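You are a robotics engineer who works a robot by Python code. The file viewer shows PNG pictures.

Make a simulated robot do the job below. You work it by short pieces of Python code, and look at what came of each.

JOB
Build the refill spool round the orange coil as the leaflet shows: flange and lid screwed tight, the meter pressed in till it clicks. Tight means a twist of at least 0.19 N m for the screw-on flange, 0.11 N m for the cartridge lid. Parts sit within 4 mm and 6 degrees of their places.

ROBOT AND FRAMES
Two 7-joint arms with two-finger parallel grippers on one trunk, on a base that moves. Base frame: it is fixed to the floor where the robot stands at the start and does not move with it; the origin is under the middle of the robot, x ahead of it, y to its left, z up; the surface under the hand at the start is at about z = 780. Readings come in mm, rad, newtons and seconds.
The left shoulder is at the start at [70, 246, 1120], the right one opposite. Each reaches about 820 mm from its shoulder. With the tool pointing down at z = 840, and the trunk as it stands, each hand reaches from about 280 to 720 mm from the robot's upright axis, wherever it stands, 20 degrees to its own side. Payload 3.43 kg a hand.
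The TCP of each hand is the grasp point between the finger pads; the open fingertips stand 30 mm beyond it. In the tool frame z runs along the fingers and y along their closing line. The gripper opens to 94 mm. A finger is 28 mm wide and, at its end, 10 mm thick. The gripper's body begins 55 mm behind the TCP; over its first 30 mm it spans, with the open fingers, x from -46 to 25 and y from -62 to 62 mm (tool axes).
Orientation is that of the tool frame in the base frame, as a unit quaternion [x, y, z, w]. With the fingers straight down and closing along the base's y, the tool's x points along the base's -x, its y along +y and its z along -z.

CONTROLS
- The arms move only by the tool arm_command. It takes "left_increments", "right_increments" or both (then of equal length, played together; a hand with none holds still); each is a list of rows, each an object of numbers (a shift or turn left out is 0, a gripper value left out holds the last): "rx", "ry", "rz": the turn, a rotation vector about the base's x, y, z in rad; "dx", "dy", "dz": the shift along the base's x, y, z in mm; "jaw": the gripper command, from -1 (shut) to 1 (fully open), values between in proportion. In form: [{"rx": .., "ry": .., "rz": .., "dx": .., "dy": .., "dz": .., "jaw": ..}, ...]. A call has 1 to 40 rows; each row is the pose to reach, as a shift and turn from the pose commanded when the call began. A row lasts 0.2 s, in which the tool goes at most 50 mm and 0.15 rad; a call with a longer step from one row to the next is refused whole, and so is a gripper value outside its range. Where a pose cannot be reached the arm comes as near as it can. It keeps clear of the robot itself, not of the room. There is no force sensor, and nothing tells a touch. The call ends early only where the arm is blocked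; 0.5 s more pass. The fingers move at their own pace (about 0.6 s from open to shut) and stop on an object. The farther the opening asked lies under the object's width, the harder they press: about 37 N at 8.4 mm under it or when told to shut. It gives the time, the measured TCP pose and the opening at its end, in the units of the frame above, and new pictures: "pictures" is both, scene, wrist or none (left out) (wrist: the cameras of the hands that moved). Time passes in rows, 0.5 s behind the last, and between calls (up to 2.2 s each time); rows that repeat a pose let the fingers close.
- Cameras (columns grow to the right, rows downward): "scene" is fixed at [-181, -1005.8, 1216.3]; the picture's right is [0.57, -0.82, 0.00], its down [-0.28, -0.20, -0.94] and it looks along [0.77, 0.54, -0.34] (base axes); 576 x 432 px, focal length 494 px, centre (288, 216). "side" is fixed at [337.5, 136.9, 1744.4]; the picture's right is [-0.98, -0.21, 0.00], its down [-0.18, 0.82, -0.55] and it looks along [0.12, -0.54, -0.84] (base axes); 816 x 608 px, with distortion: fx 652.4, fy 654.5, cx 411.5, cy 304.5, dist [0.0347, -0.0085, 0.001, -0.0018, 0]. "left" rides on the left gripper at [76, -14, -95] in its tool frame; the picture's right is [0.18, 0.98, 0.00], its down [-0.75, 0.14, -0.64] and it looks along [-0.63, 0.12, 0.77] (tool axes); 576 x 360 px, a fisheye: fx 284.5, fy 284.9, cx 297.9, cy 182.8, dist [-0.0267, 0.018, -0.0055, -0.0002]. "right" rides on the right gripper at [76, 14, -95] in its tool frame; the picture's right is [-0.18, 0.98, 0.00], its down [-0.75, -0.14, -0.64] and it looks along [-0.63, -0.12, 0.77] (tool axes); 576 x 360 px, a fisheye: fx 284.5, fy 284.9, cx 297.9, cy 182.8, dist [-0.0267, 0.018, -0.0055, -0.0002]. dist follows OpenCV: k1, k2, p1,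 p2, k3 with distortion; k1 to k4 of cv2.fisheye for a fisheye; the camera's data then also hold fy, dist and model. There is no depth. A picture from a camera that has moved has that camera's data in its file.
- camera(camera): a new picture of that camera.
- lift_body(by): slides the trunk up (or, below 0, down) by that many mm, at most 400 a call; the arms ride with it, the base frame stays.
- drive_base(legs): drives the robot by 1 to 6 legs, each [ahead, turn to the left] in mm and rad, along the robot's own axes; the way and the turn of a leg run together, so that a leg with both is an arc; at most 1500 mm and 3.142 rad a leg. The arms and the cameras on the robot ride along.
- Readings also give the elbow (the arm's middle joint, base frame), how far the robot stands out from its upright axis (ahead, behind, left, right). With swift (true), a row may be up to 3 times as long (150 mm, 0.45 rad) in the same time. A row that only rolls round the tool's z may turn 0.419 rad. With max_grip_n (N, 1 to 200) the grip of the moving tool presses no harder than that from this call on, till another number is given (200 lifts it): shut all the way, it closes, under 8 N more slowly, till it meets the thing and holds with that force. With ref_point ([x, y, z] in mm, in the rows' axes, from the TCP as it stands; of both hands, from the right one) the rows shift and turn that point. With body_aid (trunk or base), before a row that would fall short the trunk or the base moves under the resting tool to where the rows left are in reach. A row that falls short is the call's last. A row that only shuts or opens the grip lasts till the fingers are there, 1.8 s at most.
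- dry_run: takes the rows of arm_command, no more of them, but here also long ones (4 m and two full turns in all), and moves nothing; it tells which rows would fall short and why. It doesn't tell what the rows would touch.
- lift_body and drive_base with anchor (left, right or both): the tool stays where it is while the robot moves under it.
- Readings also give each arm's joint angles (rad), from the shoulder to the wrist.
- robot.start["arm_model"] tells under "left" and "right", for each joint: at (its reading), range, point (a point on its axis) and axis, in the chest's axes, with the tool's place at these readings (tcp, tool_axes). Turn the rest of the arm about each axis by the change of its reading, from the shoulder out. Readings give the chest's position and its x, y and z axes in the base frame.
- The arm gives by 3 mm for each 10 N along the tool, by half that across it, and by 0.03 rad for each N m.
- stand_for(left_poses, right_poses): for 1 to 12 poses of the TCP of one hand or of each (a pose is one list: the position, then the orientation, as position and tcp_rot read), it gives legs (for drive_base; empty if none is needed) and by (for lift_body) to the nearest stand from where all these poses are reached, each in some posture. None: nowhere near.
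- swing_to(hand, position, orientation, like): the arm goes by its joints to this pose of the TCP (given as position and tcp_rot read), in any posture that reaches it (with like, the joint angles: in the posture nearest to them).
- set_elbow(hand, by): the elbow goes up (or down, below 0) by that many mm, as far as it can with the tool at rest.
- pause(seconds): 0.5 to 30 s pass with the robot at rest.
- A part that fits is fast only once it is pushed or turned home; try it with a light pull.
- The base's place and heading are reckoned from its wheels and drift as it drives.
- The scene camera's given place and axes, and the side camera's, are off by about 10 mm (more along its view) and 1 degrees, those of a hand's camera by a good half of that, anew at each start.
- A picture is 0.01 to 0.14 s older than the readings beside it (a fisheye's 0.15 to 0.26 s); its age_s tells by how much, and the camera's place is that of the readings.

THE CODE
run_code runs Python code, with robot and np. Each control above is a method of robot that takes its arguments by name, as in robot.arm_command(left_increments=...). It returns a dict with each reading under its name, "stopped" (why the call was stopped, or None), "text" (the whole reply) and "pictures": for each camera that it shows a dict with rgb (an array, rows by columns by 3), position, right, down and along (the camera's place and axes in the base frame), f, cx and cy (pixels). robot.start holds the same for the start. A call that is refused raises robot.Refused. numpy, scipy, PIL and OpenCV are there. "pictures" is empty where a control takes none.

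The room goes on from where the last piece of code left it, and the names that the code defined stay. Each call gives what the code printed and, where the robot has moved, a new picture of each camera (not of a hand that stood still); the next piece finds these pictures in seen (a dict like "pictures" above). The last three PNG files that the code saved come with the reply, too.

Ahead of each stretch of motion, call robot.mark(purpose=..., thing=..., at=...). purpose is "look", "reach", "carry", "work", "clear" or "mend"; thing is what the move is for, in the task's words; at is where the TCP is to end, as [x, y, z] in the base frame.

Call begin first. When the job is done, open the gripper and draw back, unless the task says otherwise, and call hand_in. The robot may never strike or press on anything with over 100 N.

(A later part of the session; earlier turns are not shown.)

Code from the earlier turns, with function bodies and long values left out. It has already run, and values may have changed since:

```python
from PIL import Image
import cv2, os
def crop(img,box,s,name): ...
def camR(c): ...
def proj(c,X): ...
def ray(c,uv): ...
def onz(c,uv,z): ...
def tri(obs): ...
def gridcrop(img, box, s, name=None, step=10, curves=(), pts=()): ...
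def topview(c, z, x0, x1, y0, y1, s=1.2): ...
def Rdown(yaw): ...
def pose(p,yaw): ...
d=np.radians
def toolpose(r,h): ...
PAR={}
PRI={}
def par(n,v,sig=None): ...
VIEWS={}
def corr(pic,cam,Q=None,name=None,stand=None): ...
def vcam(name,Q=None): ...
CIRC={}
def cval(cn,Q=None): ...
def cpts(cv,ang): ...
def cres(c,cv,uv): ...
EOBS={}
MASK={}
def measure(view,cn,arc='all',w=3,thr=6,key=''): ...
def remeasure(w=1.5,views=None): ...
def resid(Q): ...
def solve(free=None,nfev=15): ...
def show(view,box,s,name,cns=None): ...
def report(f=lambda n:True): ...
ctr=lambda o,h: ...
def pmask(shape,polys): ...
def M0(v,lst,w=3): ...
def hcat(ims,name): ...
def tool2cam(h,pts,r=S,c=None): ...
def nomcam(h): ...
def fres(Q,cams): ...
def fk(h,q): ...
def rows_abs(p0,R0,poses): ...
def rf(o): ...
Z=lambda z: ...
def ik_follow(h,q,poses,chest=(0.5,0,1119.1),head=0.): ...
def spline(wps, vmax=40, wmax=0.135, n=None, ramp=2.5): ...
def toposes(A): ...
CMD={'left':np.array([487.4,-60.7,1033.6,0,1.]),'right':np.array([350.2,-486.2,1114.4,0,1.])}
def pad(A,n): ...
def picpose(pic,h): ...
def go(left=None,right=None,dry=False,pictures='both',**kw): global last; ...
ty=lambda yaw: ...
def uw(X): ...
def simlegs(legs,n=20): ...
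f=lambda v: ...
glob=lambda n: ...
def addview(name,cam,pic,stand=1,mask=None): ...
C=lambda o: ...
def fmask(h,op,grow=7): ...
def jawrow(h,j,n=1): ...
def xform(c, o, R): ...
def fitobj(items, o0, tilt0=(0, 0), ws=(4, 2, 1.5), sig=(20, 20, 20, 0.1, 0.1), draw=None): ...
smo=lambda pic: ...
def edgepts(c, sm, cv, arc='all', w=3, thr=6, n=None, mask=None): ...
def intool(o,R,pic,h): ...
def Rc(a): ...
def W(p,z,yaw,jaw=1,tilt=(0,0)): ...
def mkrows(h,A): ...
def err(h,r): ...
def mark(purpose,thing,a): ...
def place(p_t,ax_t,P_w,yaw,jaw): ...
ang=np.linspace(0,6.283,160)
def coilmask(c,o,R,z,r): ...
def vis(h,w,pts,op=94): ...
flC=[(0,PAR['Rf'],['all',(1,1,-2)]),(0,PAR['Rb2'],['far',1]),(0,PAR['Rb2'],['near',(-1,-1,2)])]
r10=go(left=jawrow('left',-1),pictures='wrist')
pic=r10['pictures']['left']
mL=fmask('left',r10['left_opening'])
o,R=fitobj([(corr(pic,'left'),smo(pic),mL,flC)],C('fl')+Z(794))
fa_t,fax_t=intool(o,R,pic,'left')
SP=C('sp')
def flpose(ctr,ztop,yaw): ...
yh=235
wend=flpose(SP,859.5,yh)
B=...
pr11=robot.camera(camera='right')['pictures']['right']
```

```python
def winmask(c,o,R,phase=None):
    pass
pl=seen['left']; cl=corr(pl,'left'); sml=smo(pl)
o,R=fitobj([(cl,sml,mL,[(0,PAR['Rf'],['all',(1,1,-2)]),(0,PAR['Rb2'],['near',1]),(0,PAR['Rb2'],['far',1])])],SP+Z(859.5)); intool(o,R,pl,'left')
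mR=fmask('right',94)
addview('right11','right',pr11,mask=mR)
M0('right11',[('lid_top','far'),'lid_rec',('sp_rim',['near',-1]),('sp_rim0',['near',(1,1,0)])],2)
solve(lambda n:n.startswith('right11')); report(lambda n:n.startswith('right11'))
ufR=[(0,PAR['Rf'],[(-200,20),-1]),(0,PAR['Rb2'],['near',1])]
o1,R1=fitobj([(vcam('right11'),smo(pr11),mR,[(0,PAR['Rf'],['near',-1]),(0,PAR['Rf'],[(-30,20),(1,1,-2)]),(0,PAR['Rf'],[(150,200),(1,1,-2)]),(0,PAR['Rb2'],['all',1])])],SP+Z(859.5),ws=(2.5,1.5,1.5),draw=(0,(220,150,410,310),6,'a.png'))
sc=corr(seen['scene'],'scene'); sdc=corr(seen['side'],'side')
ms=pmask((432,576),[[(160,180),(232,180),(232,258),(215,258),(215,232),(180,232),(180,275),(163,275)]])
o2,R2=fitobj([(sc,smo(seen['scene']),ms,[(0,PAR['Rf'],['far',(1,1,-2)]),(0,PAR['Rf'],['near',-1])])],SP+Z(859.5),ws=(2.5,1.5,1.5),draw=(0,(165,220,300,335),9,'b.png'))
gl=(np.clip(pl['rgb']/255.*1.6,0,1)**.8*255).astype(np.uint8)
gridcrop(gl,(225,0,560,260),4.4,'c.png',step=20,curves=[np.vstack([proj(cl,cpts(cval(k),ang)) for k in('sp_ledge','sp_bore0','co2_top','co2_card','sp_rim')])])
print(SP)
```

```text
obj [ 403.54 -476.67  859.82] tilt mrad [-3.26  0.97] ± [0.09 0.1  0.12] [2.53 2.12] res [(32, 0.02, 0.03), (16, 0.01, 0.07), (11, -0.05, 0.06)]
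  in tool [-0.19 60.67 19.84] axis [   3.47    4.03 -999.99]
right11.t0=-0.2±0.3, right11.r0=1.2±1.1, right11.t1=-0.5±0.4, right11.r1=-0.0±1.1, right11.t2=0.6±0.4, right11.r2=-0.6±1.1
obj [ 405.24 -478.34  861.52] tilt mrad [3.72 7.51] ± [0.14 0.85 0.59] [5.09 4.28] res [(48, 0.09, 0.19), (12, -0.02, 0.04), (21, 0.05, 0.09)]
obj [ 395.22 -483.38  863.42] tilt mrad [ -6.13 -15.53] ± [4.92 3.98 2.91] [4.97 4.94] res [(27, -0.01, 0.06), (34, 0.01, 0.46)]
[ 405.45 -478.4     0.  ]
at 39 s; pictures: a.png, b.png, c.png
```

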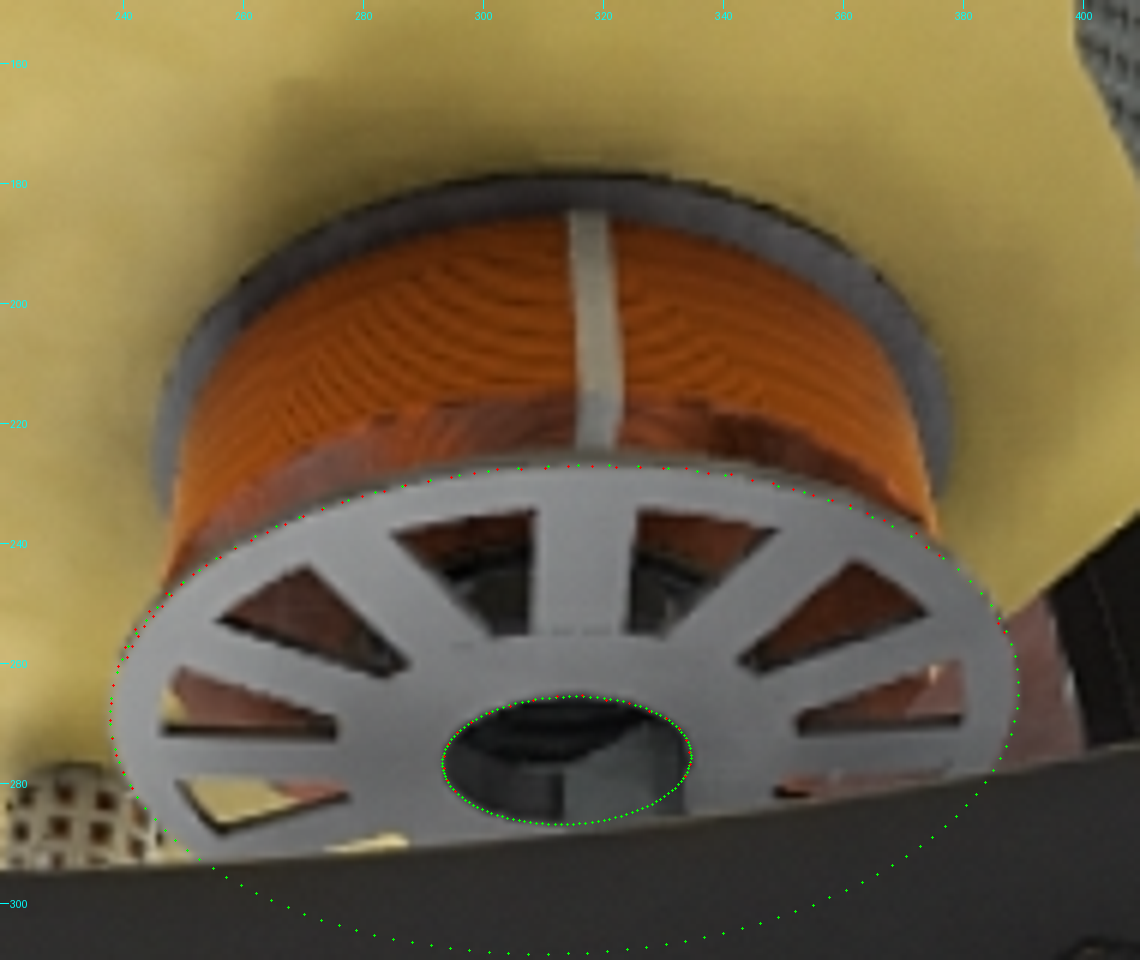

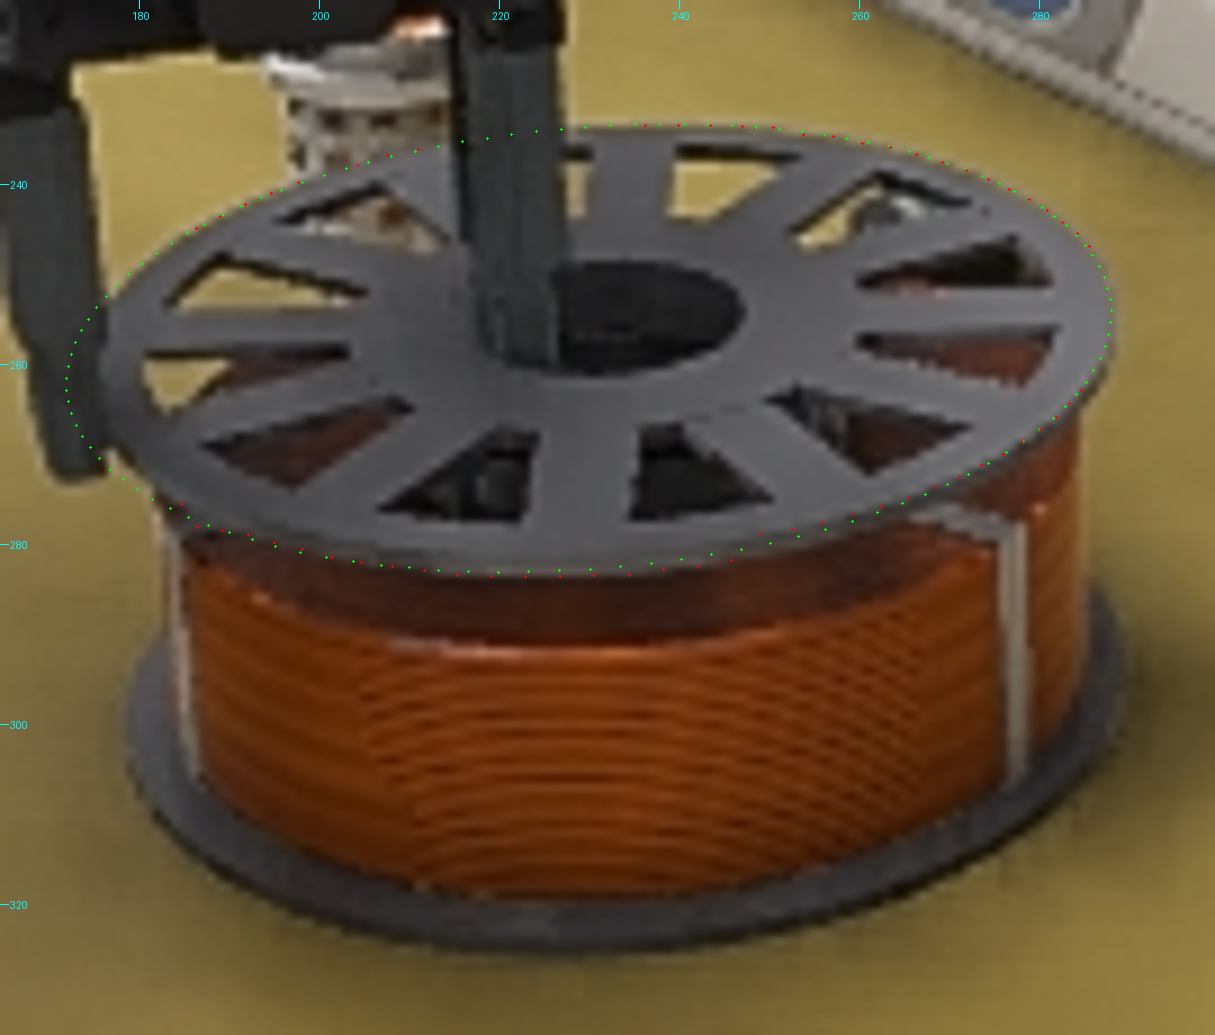

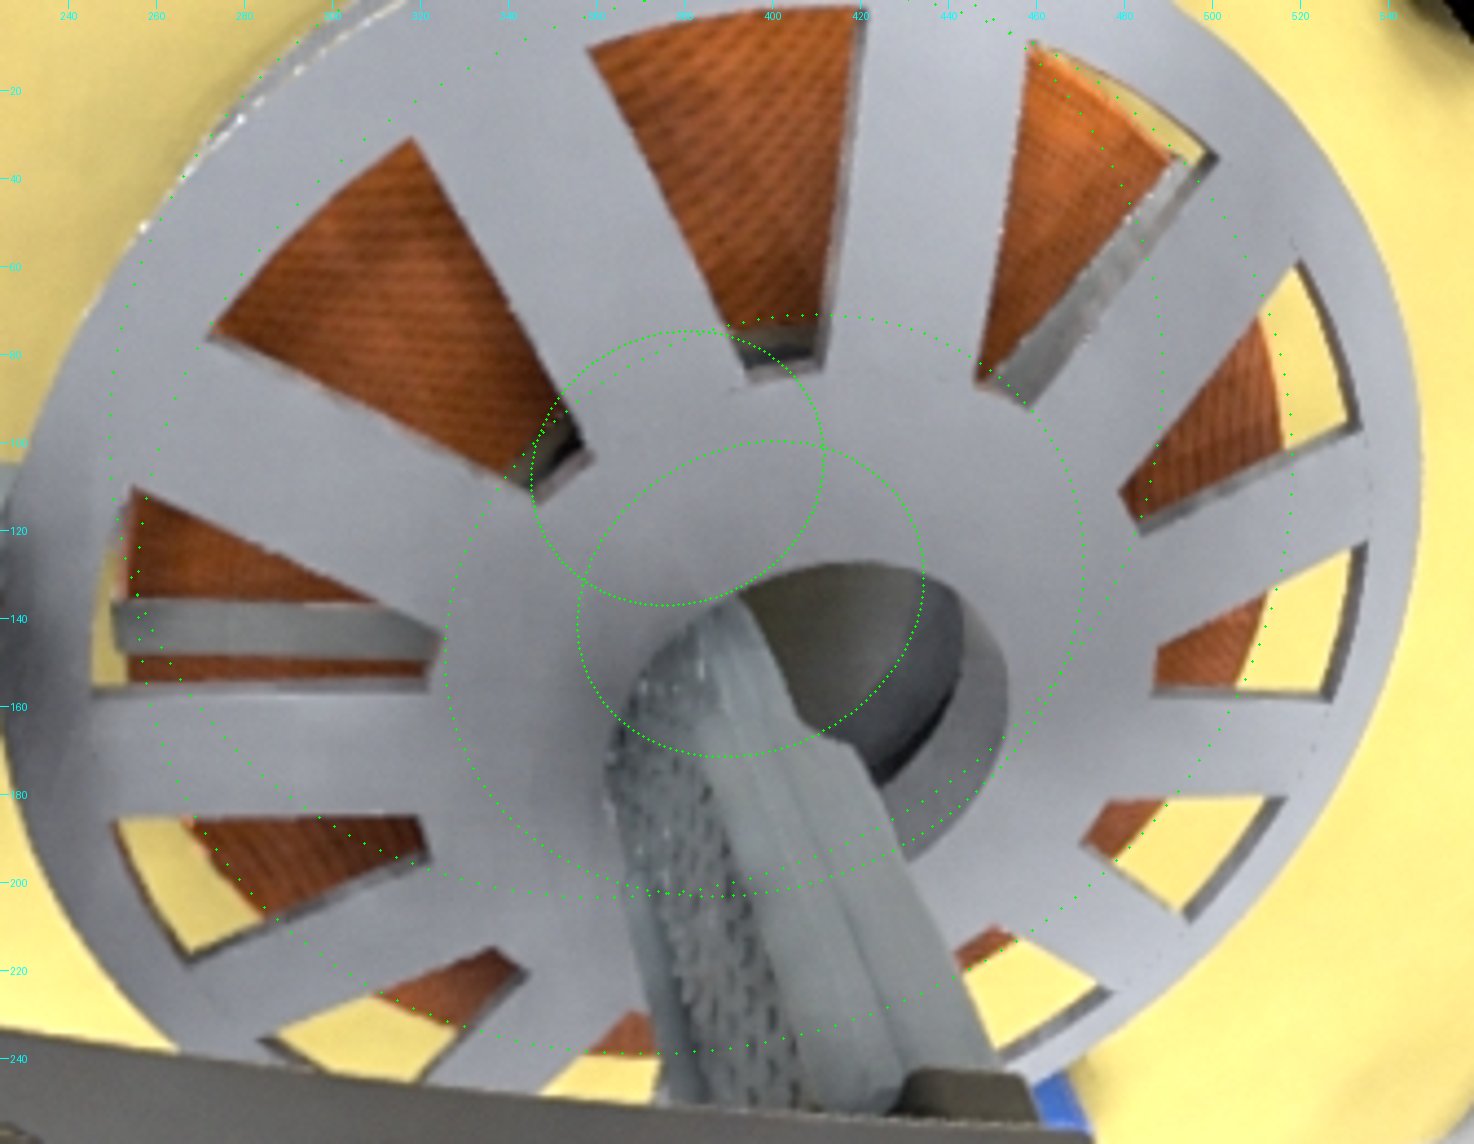

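```python
def flange_mask(c,o,R,phase,grow=5,ri=48.5,ro=86.5,sw=19.5):
    cc=xform(c,o,R); m=np.zeros(c['rgb'].shape[:2],np.uint8)
    for z in(0,-3.5):
        mm=np.zeros_like(m); cv2.fillPoly(mm,[np.int32(proj(cc,cpts((0,0,z,98.7),ang)))],1)
        for k in range(12):
            a=phase+k*np.pi/6; h=lambda r:np.pi/12-np.arcsin(sw/2/r)
            poly=np.vstack([cpts((0,0,z,ro),np.linspace(a-h(ro),a+h(ro),8)),cpts((0,0,z,ri),np.linspace(a+h(ri),a-h(ri),3))])
            cv2.fillPoly(mm,[np.int32(proj(cc,poly).round())],0)
        hole=np.zeros_like(m); cv2.fillPoly(hole,[np.int32(proj(cc,cpts((0,0,0,26.9),ang)))],1); h2=np.zeros_like(m); cv2.fillPoly(h2,[np.int32(proj(cc,cpts((0,0,-15,26.9),ang)))],1)
        m|=mm&(1-(hole&h2))
    return cv2.dilate(m,np.ones((grow,grow),np.uint8))>0
X=onz(cl,[(357.8,10.3),(421.5,1.3),(394.5,86.5),(412,83)],o[2])-o; print(np.hypot(X[:,0],X[:,1]),np.degrees(np.arctan2(X[:,1],X[:,0])))
ph=np.mean(np.arctan2(X[:2,1],X[:2,0]))
fm=flange_mask(cl,o,R,ph)
addview('left11','left',pl,mask=fm|mL); addview('left11b','left',pl,mask=mL)
for i in range(3): del PAR[f'left11b.t{i}'],PAR[f'left11b.r{i}'],PRI[f'left11b.t{i}'],PRI[f'left11b.r{i}']; PRI[f'left11.t{i}']=(0,1.)
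del VIEWS['left11b']
par('uf.x',SP[0],3); par('uf.y',SP[1],3); par('zuf',81,3); par('tuf',3,.7)
CIRC.update(uf_rim=('uf',['tab','zuf'],'Rf'),uf_rim0=('uf',['tab','zuf','-tuf'],'Rf'),uf_hole=('uf',['tab','zuf'],'Rb2'))
def measure(view,cn,arc='all',w=3,thr=6,key='',mask=None):
    old=EOBS.get((view,cn,key),{}); mask=mask if mask is not None else old.get('mask')
    EOBS[(view,cn,key)]=dict(arc=arc,thr=thr,mask=mask,uv=edgepts(vcam(view),VIEWS[view]['sm'],cval(cn),arc,w,thr,mask=mask if mask is not None else MASK.get(view),n=200 if view in DENSE else None))
DENSE={'left11'}
M0('left11',[('co2_top',['all',(0,1,.5)]),('co2_card',['all',(1,0,-1)]),('sp_ledge',['far',(0,0,1)]),('sp_rim',['near',(1,1,-2)])],4)
measure('left11','uf_rim',['far',(1,1,-2)],4,key='a',mask=mL); measure('left11','uf_hole',['all',1],4,key='a',mask=mL)
addview('scene11','scene',seen['scene'],mask=ms); addview('side11','side',seen['side'],mask=pmask((608,816),[[(380,230),(530,190),(530,312),(480,312),(455,310),(440,285),(395,292)]]))
M0('scene11',[('uf_rim',['far',(1,1,-2)]),('uf_rim0',['near',(1,0,-1)]),('uf_hole',['all',1])],2)
M0('side11',[('uf_rim0',['near',(1,0,-1)]),('uf_rim',[(-30,40),(1,1,-2)])],2)
M0('right11',[('uf_rim',['near',-1]),('uf_rim',[(-30,20),(1,1,-2)]),('uf_rim',[(150,200),(1,1,-2)]),('uf_hole',['all',1])],2)
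fr=lambda n:n.split('.')[0] in('left11','right11','uf','zuf','tuf')
print(solve(fr)); remeasure(1.5,['left11','right11','scene11','side11']); print(solve()); report(lambda n:fr(n) or n[:2] in('sp','co','ta','Hh','Hl'))
show('left11',(225,0,560,260),4.4,'a.png'); show('side11',(385,260,525,370),8,'b.png'); show('scene11',(165,220,300,335),8,'c.png')
```

```text
[87.68 87.52 50.36 50.43] [91.55 73.53 87.46 77.79]
377.01396287764135
366.49984034231585
tab=779.3±0.9, coil.x=646.8±0.4, coil.y=-769.3±0.5, Hh=57.4±0.2, Hl=45.9±0.2, Hlid=21.0±0.2, sp.x=405.4±0.3, sp.y=-478.5±0.3, co2.x=406.7±0.3, co2.y=-478.4±0.3, right11.t0=-0.1±0.4, right11.r0=1.5±1.1, right11.t1=-0.4±0.4, right11.r1=-0.2±1.2, right11.t2=0.8±0.4, right11.r2=-0.3±1.0, left11.t0=1.3±0.4, left11.r0=0.8±1.3, left11.t1=-0.4±0.5, left11.r1=-0.0±1.3, left11.t2=-0.5±0.5, left11.r2=-0.5±1.4, uf.x=405.3±0.3, uf.y=-476.8±0.3, zuf=80.5±0.2, tuf=4.0±0.3
at 39 s; pictures: a.png, b.png, c.png
```

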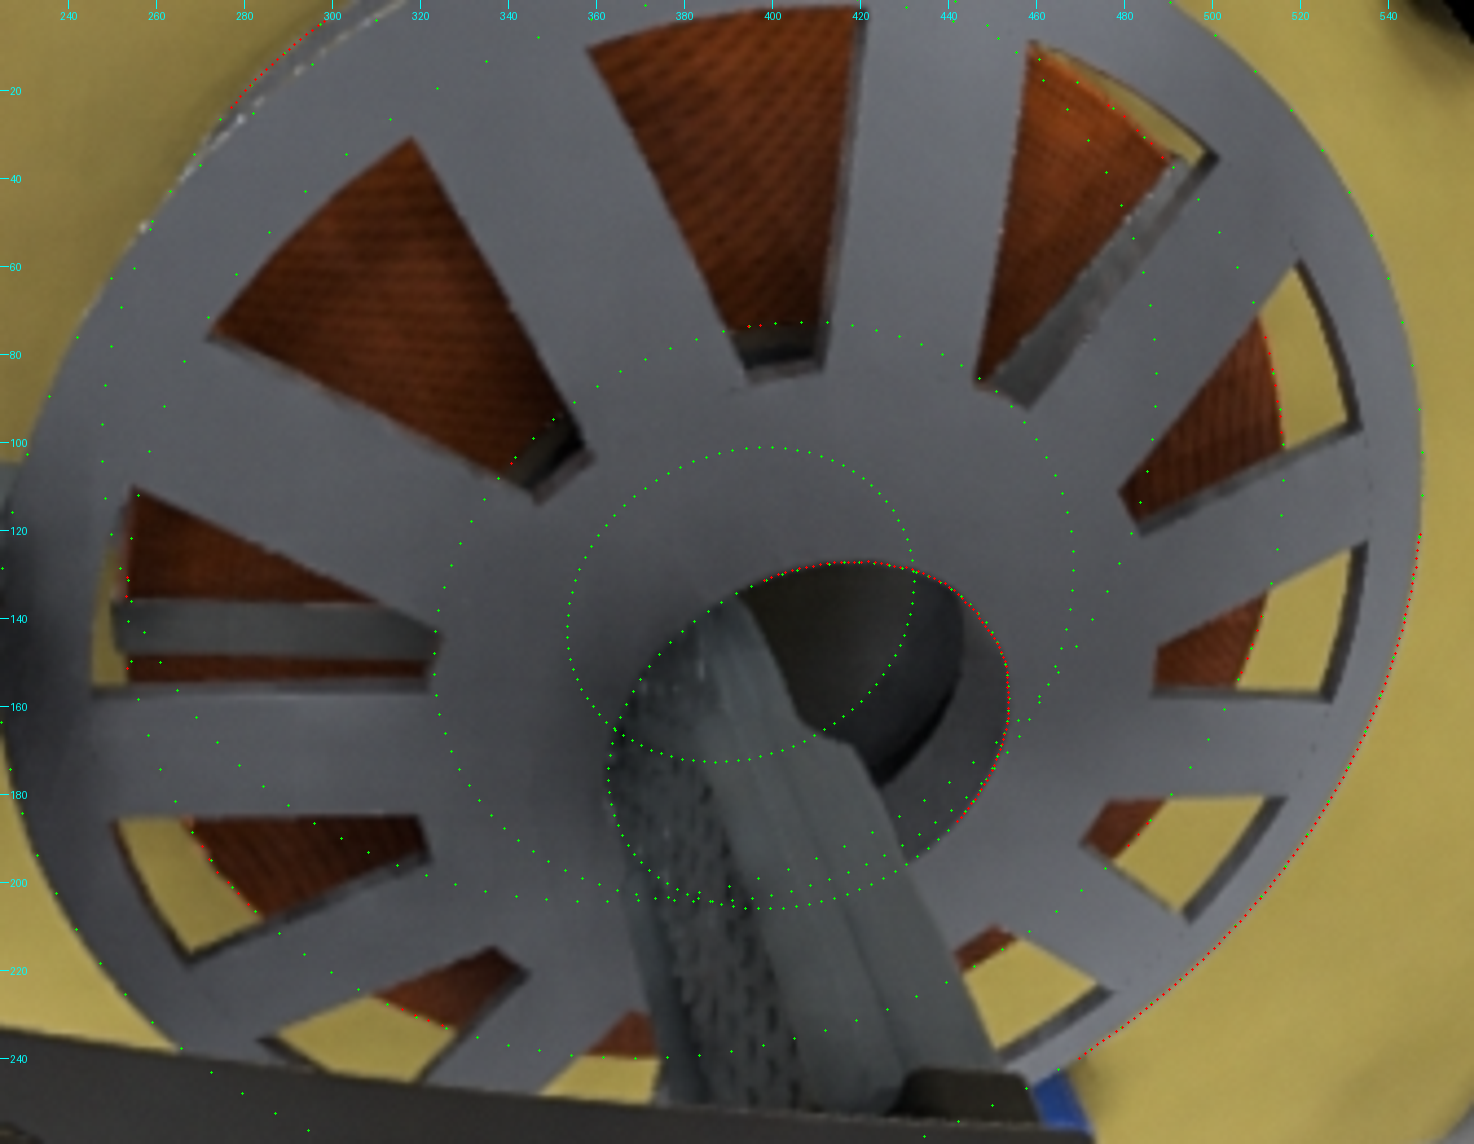

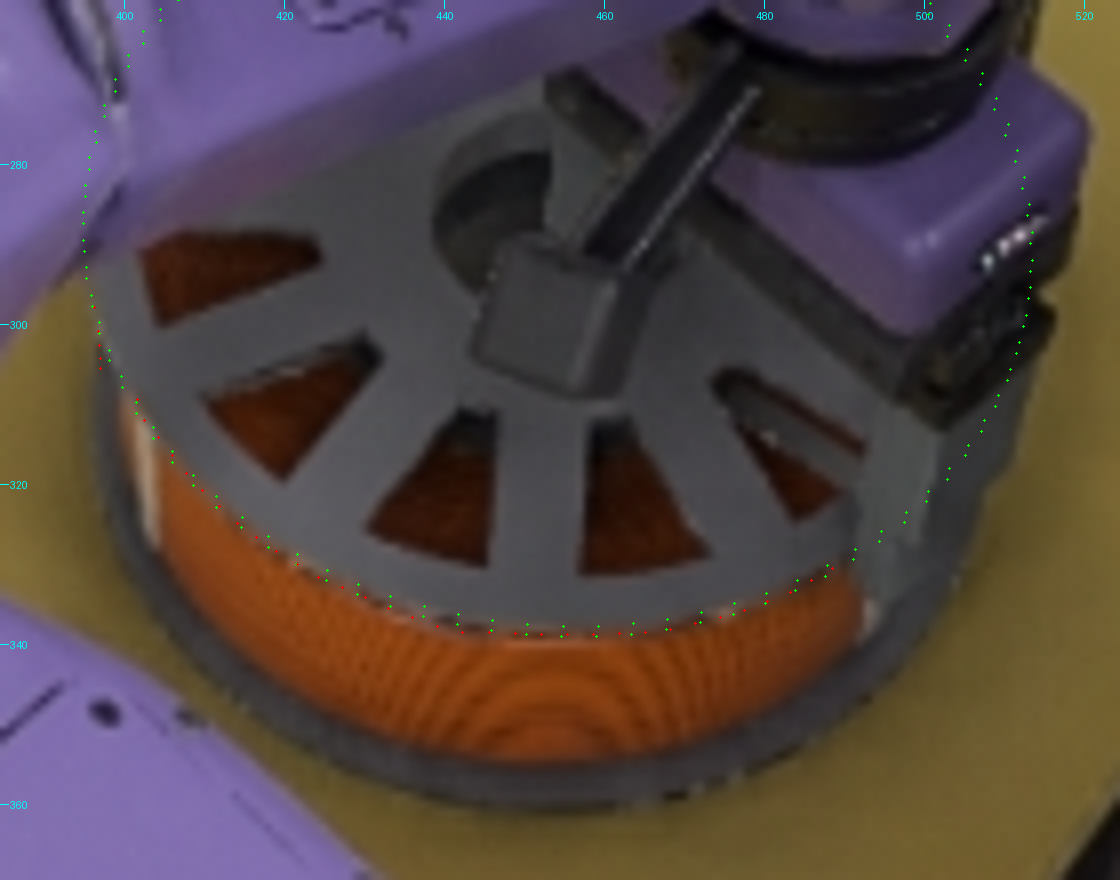

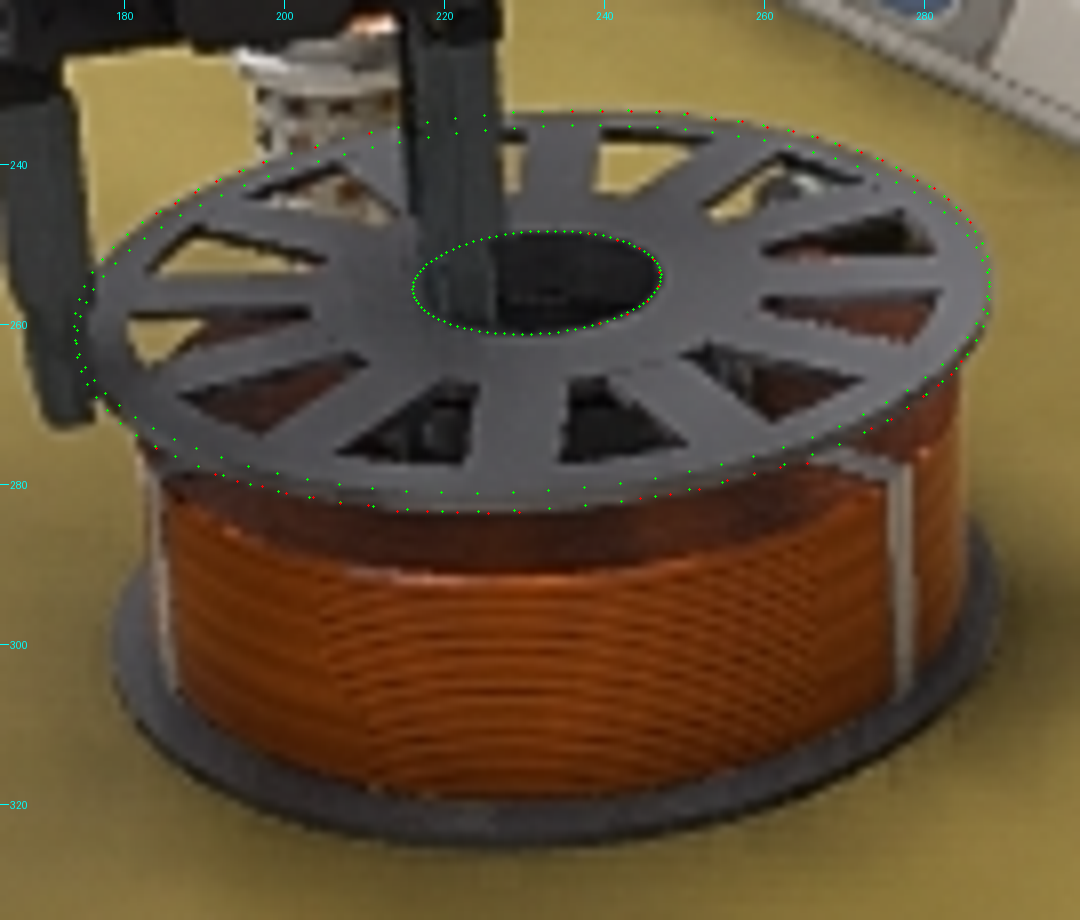

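```python
c0=CMD['left'].copy(); a=c0.copy(); a[:3]+=[.1,-1.7,-5]; b=a.copy(); b[2]=c0[2]-13.5
B=spline([c0,a,b],vmax=3.2,ramp=1.5)
mark('carry','screw-on flange',b); r12=go(left=B)
def spoolfit(r,z0,draw=True):
    # upper flange and lower flange by the scene, side and right cameras
    global PICS
    PICS={k:robot.camera(camera=k)['pictures'][k] for k in('scene','side','right')}
    cs=corr(PICS['scene'],'scene'); cd=corr(PICS['side'],'side'); cr=corr(PICS['right'],'right')
    o,_=fitobj([(cr,smo(PICS['right']),mR,[(0,PAR['Rlid'],'far'),(0,PAR['Rrec'],'all')])],C('lid')+Z(PAR['tab']+PAR['Hlid']),sig=(2,2,2,1e-4,1e-4),ws=(2,1.5))
    cr['position']=cr['position']-(o-C('lid')-Z(PAR['tab']+PAR['Hlid']))
    lo=[(0,PAR['Rf'],['near',-1]),(-PAR['tf'],PAR['Rf'],['near',(1,1,0)])]
    ol,Rl=fitobj([(cs,smo(PICS['scene']),None,lo),(cr,smo(PICS['right']),mR,lo)],SP+Z(PAR['tab']+PAR['tf']),sig=(5,5,.3,1e-3,1e-3),ws=(2,1.5))
    ou,Ru=fitobj([(cs,smo(PICS['scene']),None,[(0,PAR['Rf'],['far',(1,1,-2)]),(-4,PAR['Rf'],['near',(1,0,-1)])]),(cr,smo(PICS['right']),mR,[(0,PAR['Rf'],['near',-1]),(0,PAR['Rf'],[(-30,20),(1,1,-2)]),(0,PAR['Rf'],[(150,200),(1,1,-2)])])],SP+Z(z0),ws=(3,2,1.5),sig=(5,5,5,.02,.02))
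    if draw:
        a=gridcrop(PICS['scene']['rgb'],(165,225,300,335),5.5); b=gridcrop(PICS['right']['rgb'],(225,165,405,300),4.4); hcat([a,b],'a.png')
    return ol,ou,Ru
def inhand(r,h='left'):
    pic=r['pictures'][h]; pt,Rt=picpose(pic,h)
    o,R=fitobj([(corr(pic,h),smo(pic),mL,[(0,PAR['Rf'],['far',(1,1,-2)]),(0,PAR['Rb2'],['all',1])])],pt+Rt.apply(fa_t)); intool(o,R,pic,h); return o,R
o,R=inhand(r12); ol,ou,Ru=spoolfit(r12,o[2])
```

```text
t 40.1 rows 6 stopped None chest [104.7, -252.1, 1119.7]
left: cmd [ 356.16 -444.99  865.72] yaw 235.0 | dp [-0.36 -0.01  1.58] drot(mrad) [-1.7  -5.4   3.15] open 74.2 q [1.852, -0.007, 1.21, 1.904, 1.349, 1.353, 2.779]
    by camera data: dp [-1.44  0.02  0.24] drot [-3.82 -3.47  4.71]
obj [ 404.63 -479.67  846.71] tilt mrad [-2.78  2.88] ± [0.76 1.55 2.05] [ 5.92 11.07] res [(29, 0.0, 0.01), (28, -0.04, 0.09)]
  in tool [-0.06 60.69 19.56] axis [   2.77    5.82 -999.98]
obj [ 456.1  -722.41  801.18] tilt mrad [ 0. -0.] ± [0.12 0.33 0.89] [0.1 0.1] res [(26, -0.03, 0.05), (45, 0.03, 0.1)]
obj [ 405.46 -479.3   783.14] tilt mrad [-0.03 -0.11] ± [0.23 0.24 0.21] [0.99 0.99] res [(31, 0.04, 0.12), (38, -0.08, 0.1), (27, 0.21, 0.22), (50, -0.18, 0.18)]
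obj [ 405.71 -478.47  846.77] tilt mrad [-2.01 -9.47] ± [0.18 0.43 0.32] [2.41 2.69] res [(31, 0.02, 0.07), (38, -0.02, 0.36), (49, 0.09, 0.16), (13, -0.2, 0.21)]
at 40 s; pictures: scene, left, side, a.png
```

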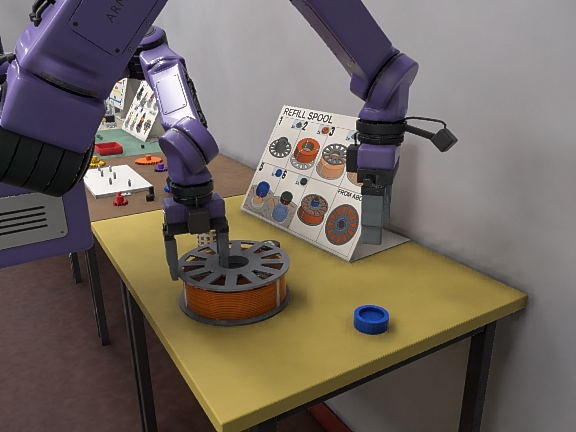

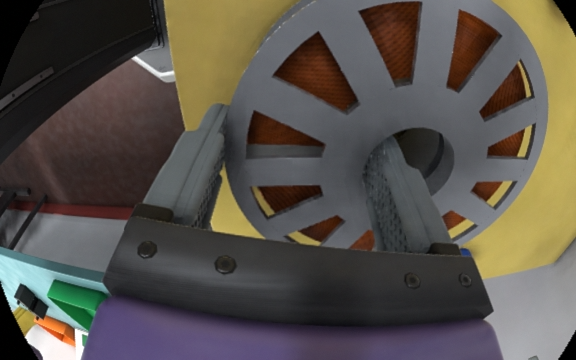

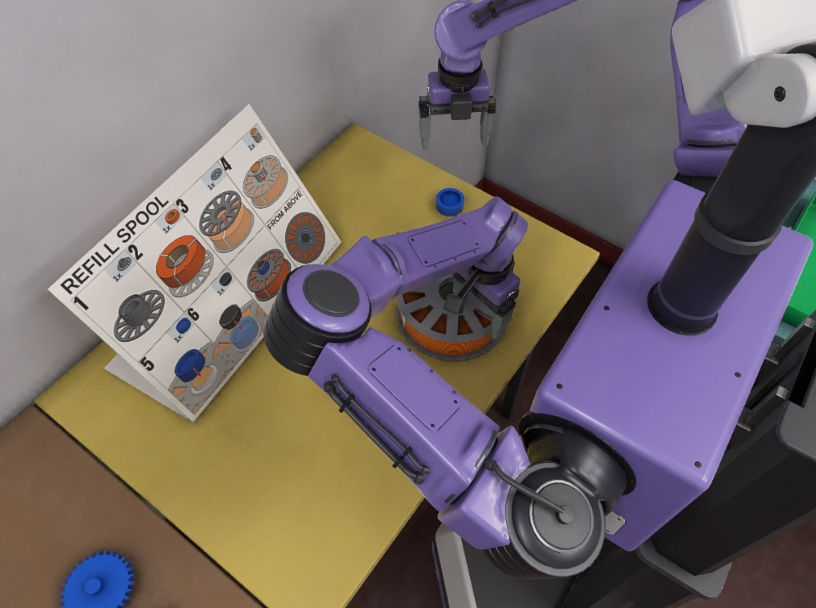

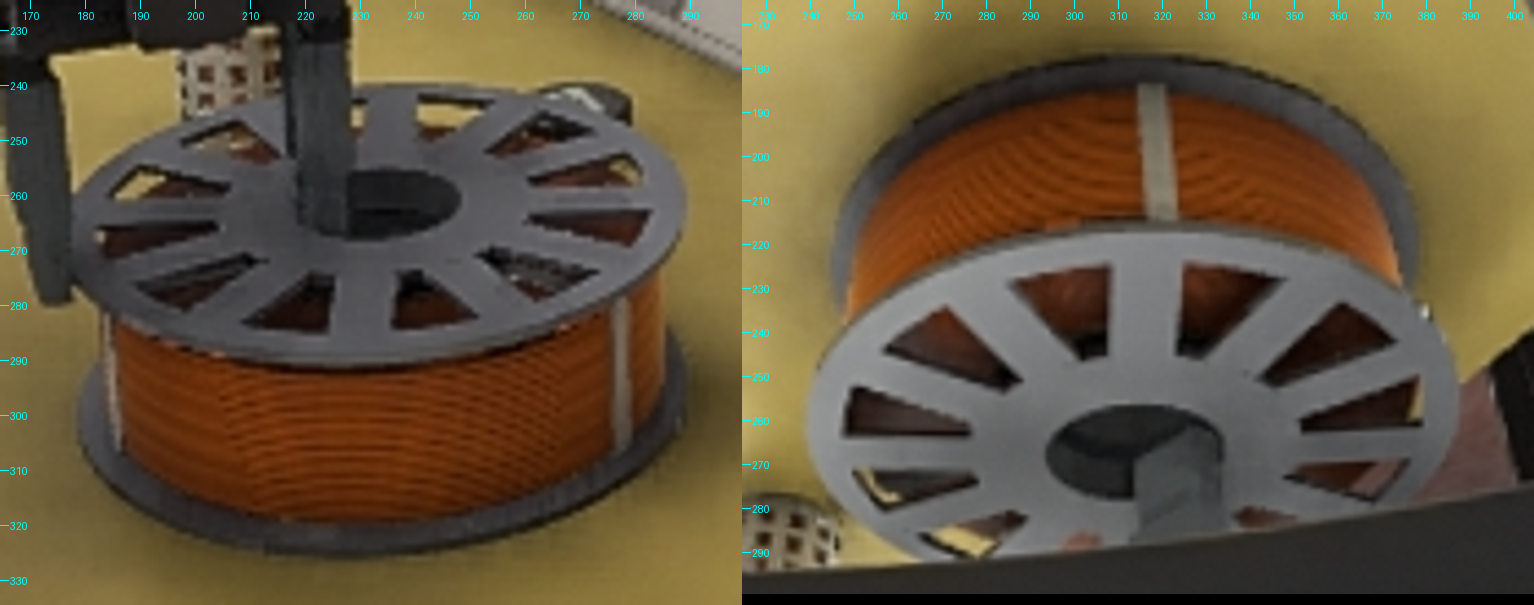

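```python
c0=CMD['left'].copy(); b=c0.copy(); b[2]-=4
mark('carry','screw-on flange',b); r13=go(left=spline([c0,b],vmax=2,ramp=1))
o,R=inhand(r13); ol,ou,Ru=spoolfit(r13,o[2])
```

```text
t 40.9 rows 3 stopped None chest [103.5, -252.0, 1120.2]
left: cmd [ 356.16 -444.99  861.72] yaw 235.0 | dp [-0.46 -0.11  5.48] drot(mrad) [-1.7  -5.4   3.15] open 74.2 q [1.85, -0.007, 1.21, 1.901, 1.349, 1.353, 2.777]
    by camera data: dp [-1.43 -0.02  4.14] drot [-3.94 -3.82  5.71]
obj [ 404.66 -479.67  846.61] tilt mrad [-3.45  2.68] ± [0.76 1.54 2.04] [ 5.9  11.08] res [(29, 0.01, 0.01), (28, -0.05, 0.1)]
  in tool [-0.07 60.68 19.57] axis [   3.31    5.62 -999.98]
obj [ 454.39 -723.39  800.75] tilt mrad [0. 0.] ± [0.12 0.33 0.89] [0.1 0.1] res [(26, -0.08, 0.14), (45, 0.05, 0.09)]
obj [ 405.45 -479.55  783.19] tilt mrad [-0.09 -0.05] ± [0.23 0.25 0.21] [0.99 0.99] res [(29, 0.08, 0.1), (38, -0.09, 0.13), (29, 0.18, 0.22), (50, -0.23, 0.23)]
obj [ 405.6  -479.29  846.69] tilt mrad [ 3.28 -4.07] ± [0.18 0.42 0.3 ] [2.43 2.56] res [(31, -0.05, 0.06), (38, 0.04, 0.56), (51, 0.11, 0.15), (13, 0.06, 0.25)]
at 41 s; pictures: scene, side, a.png
```

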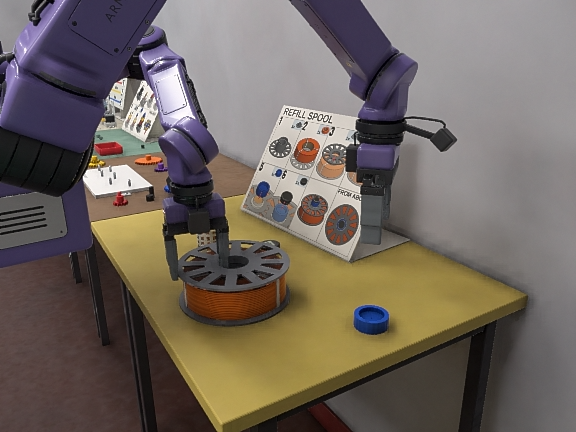

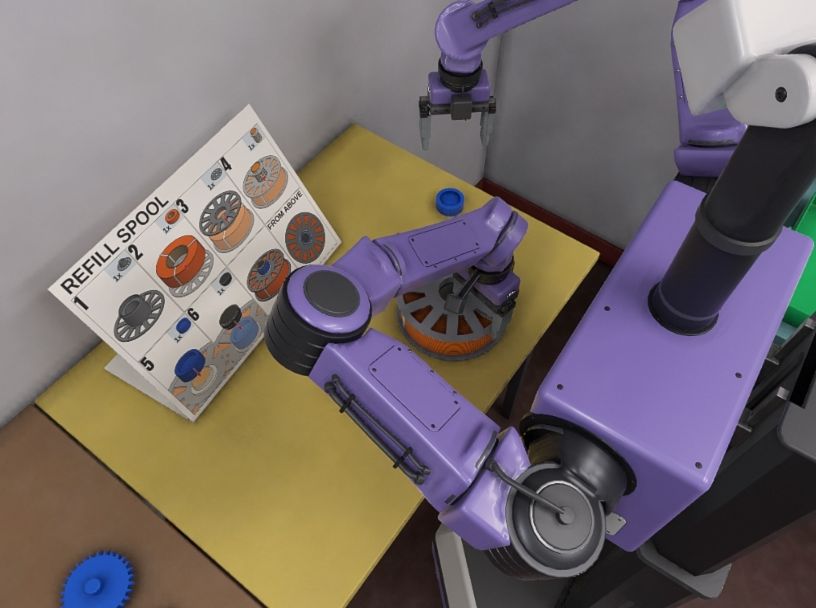

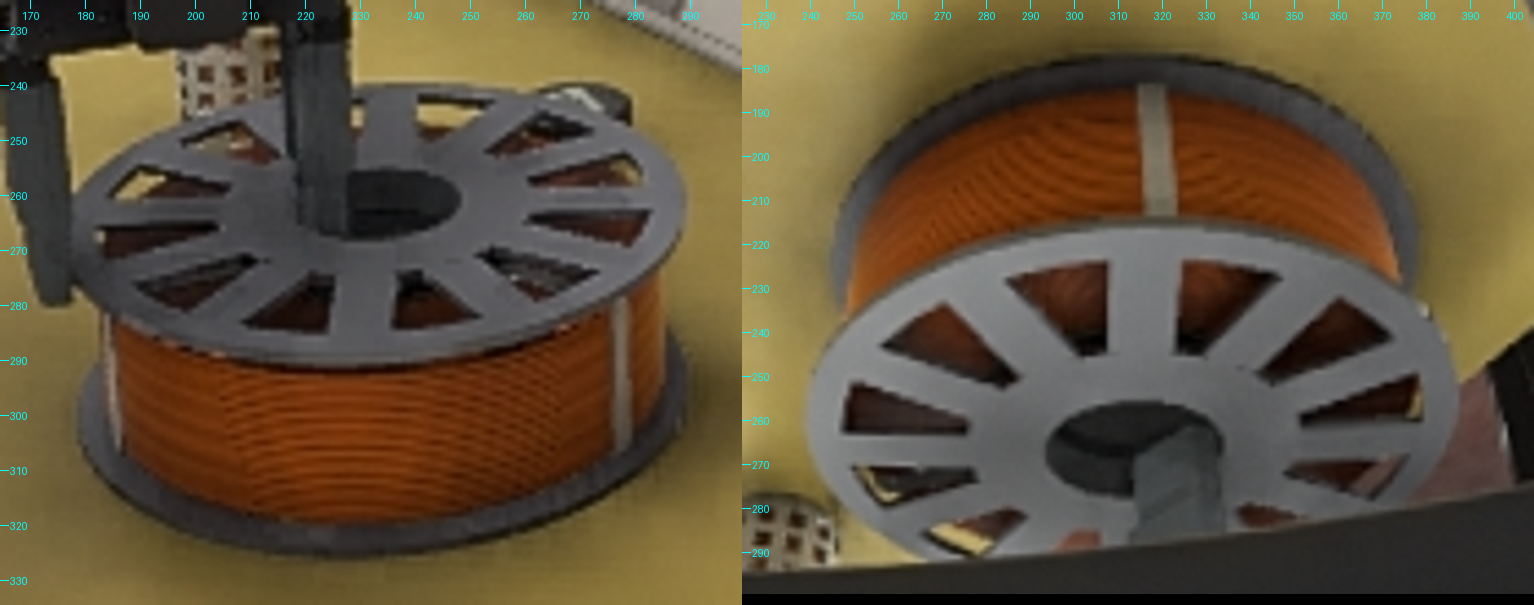

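```python
fa_t=np.array([-.15,60.65,19.6])
def ease(n,ramp=2.):
    t=np.arange(n)+.5; v=np.minimum(1,np.minimum(t,n-t)/ramp); return np.cumsum(v)/v.sum()
def orbit(h,dyaw,dz,off,wmax=.143,ctr=None,jaw=None,ramp=2.):
    c=CMD[h]; n=1
    while True:
        s=ease(n,ramp)
        if np.max(np.diff(np.r_[0,s]))*abs(d(dyaw))<=wmax: break
        n+=1
    c0=c[:3]+Rc(c).apply(off); c1=c0.copy(); c1[2]+=dz
    if ctr is not None: c1[:2]=ctr[:2]
    out=[]
    for k in s:
        w=c.copy(); w[3]+=d(dyaw)*k; w[:3]=c0+(c1-c0)*k-Rc(w).apply(off)
        if jaw is not None: w[4]=jaw
        out.append(w)
    print('axis',c0,'->',c1); return np.array(out)
B=orbit('left',-280,-1.5,fa_t,ctr=(405.6,-479.2)); go(left=B,dry=True)
mark('work','screw-on flange',B[-1]); r14=go(left=B)
o,R=inhand(r14); ol,ou,Ru=spoolfit(r14,o[2]); print([l for l in r14['text'].split('\n') if 'allow' in l])
```

```text
axis [ 405.75 -479.9   842.12] -> [ 405.6  -479.2   840.62]
dry 37 rows: every row is in reach
t 48.7 rows 37 stopped None chest [103.4, -252.4, 1119.4]
left: cmd [ 362.61 -521.98  860.22] yaw -45.0 | dp [0.09 0.38 2.38] drot(mrad) [ 4.78 -4.14  1.36] open 74.2 q [1.869, -0.246, 1.169, 1.541, 1.529, 1.333, -2.272]
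    by camera data: dp [0.01 0.1  3.46] drot [ 3.27 -6.52  5.89]
obj [ 405.63 -478.67  844.36] tilt mrad [-0.83 -3.83] ± [1.59 0.47 1.97] [10.17  6.69] res [(22, 0.0, 0.02), (28, 0.02, 0.07)]
  in tool [-0.17 60.83 19.74] axis [   0.99    4.81 -999.99]
obj [ 454.32 -723.37  800.8 ] tilt mrad [0. 0.] ± [0.12 0.33 0.9 ] [0.1 0.1] res [(26, -0.0, 0.09), (45, 0.02, 0.09)]
obj [ 405.31 -478.86  783.21] tilt mrad [-0.03  0.02] ± [0.24 0.25 0.22] [0.99 0.99] res [(31, 0.06, 0.09), (38, -0.06, 0.12), (29, 0.16, 0.22), (50, -0.2, 0.24)]
obj [ 405.59 -478.63  844.  ] tilt mrad [ 3.65 -0.87] ± [0.18 0.41 0.27] [2.23 2.3 ] res [(24, -0.01, 0.05), (33, 0.01, 0.06), (31, 0.02, 0.16), (13, 0.0, 0.22)]
["left joints allow a turn about the tool's z of: [0.698, -5.236]"]
at 49 s; pictures: scene, left, side, a.png
```

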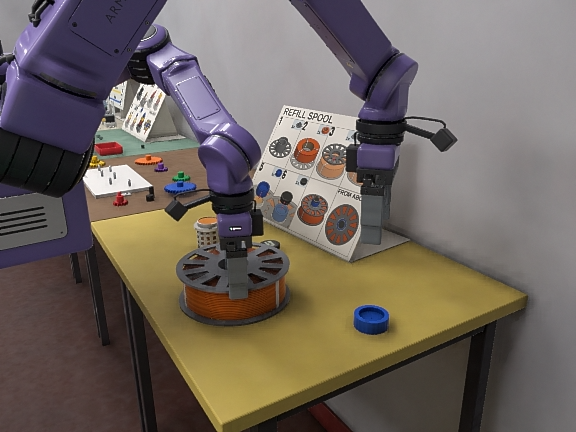

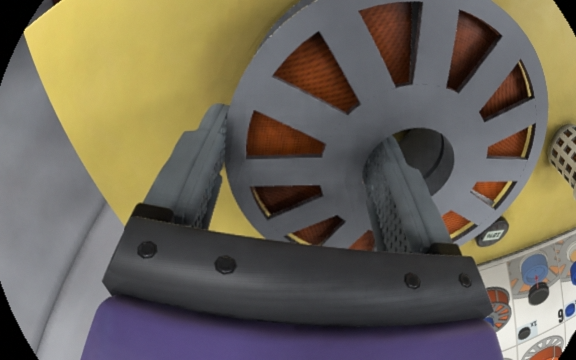

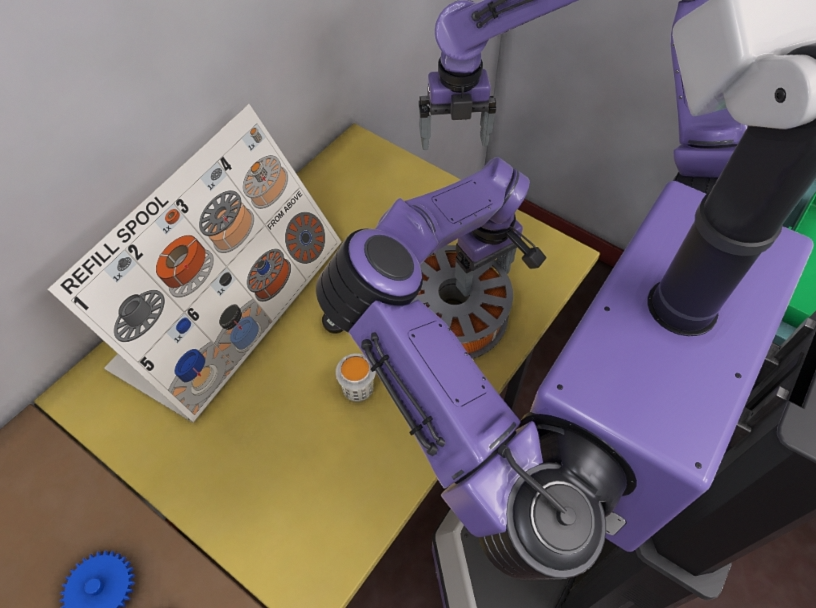

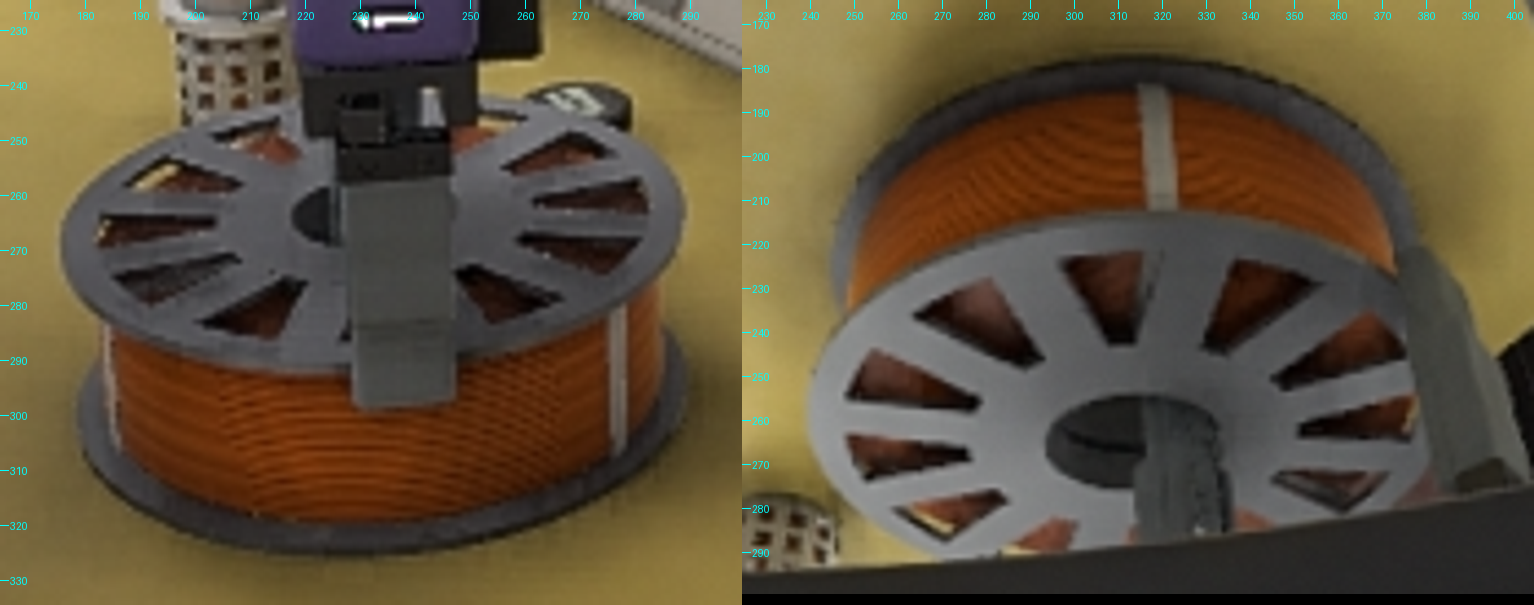

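```python
B=orbit('left',283,0,fa_t,jaw=.92,wmax=.146)
B=np.vstack([jawrow('left',.92,2),B]); print(len(B)); go(left=B,dry=True)
mark('work','screw-on flange',B[-1]); r15=go(left=B)
pic=r15['pictures']['left']; pt,Rt=picpose(pic,'left')
o,R=fitobj([(corr(pic,'left'),smo(pic),fmask('left',90),flC)],pt+Rt.apply(fa_t)+Z(3)); intool(o,R,pic,'left')
ol,ou,Ru=spoolfit(r15,o[2]); print([l for l in r15['text'].split('\n') if 'allow' in l])
```

```text
axis [ 405.6  -479.2   840.62] -> [ 405.6  -479.2   840.62]
38
dry 38 rows: every row is in reach
t 57.0 rows 38 stopped None chest [105.1, -251.4, 1118.3]
left: cmd [ 354.25 -446.93  860.22] yaw 238.0 | dp [-1.25 -0.67  0.78] drot(mrad) [ 2.72 -0.78  4.43] open 90.0 q [1.854, -0.023, 1.199, 1.89, 1.365, 1.337, 2.834]
    by camera data: dp [-2.43  0.96  0.87] drot [-2.09  1.19  7.48]
obj [ 403.05 -477.92  845.13] tilt mrad [-5.31  4.22] ± [0.12 0.19 0.12] [4.26 2.65] res [(35, 0.02, 0.03), (9, -0.05, 0.07)]
  in tool [-0.35 60.38 15.96] axis [   4.34    0.91 -999.99]
obj [ 456.14 -723.49  800.87] tilt mrad [ 0. -0.] ± [0.12 0.32 0.89] [0.1 0.1] res [(26, -0.04, 0.09), (45, 0.04, 0.09)]
obj [ 405.55 -478.59  783.04] tilt mrad [-0.04 -0.07] ± [0.24 0.24 0.22] [0.99 0.99] res [(37, -0.01, 0.1), (38, -0.06, 0.13), (28, 0.17, 0.21), (50, -0.22, 0.24)]
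obj [ 406.11 -478.36  843.7 ] tilt mrad [ 2.3  -1.73] ± [0.16 0.36 0.25] [2.33 2.25] res [(29, -0.02, 0.06), (38, -0.01, 0.07), (53, 0.03, 0.16), (13, -0.01, 0.04), (1, -0.25, 0.25)]
["left joints allow a turn about the tool's z of: [5.76, -0.175]"]
at 57 s; pictures: scene, left, side, a.png
```

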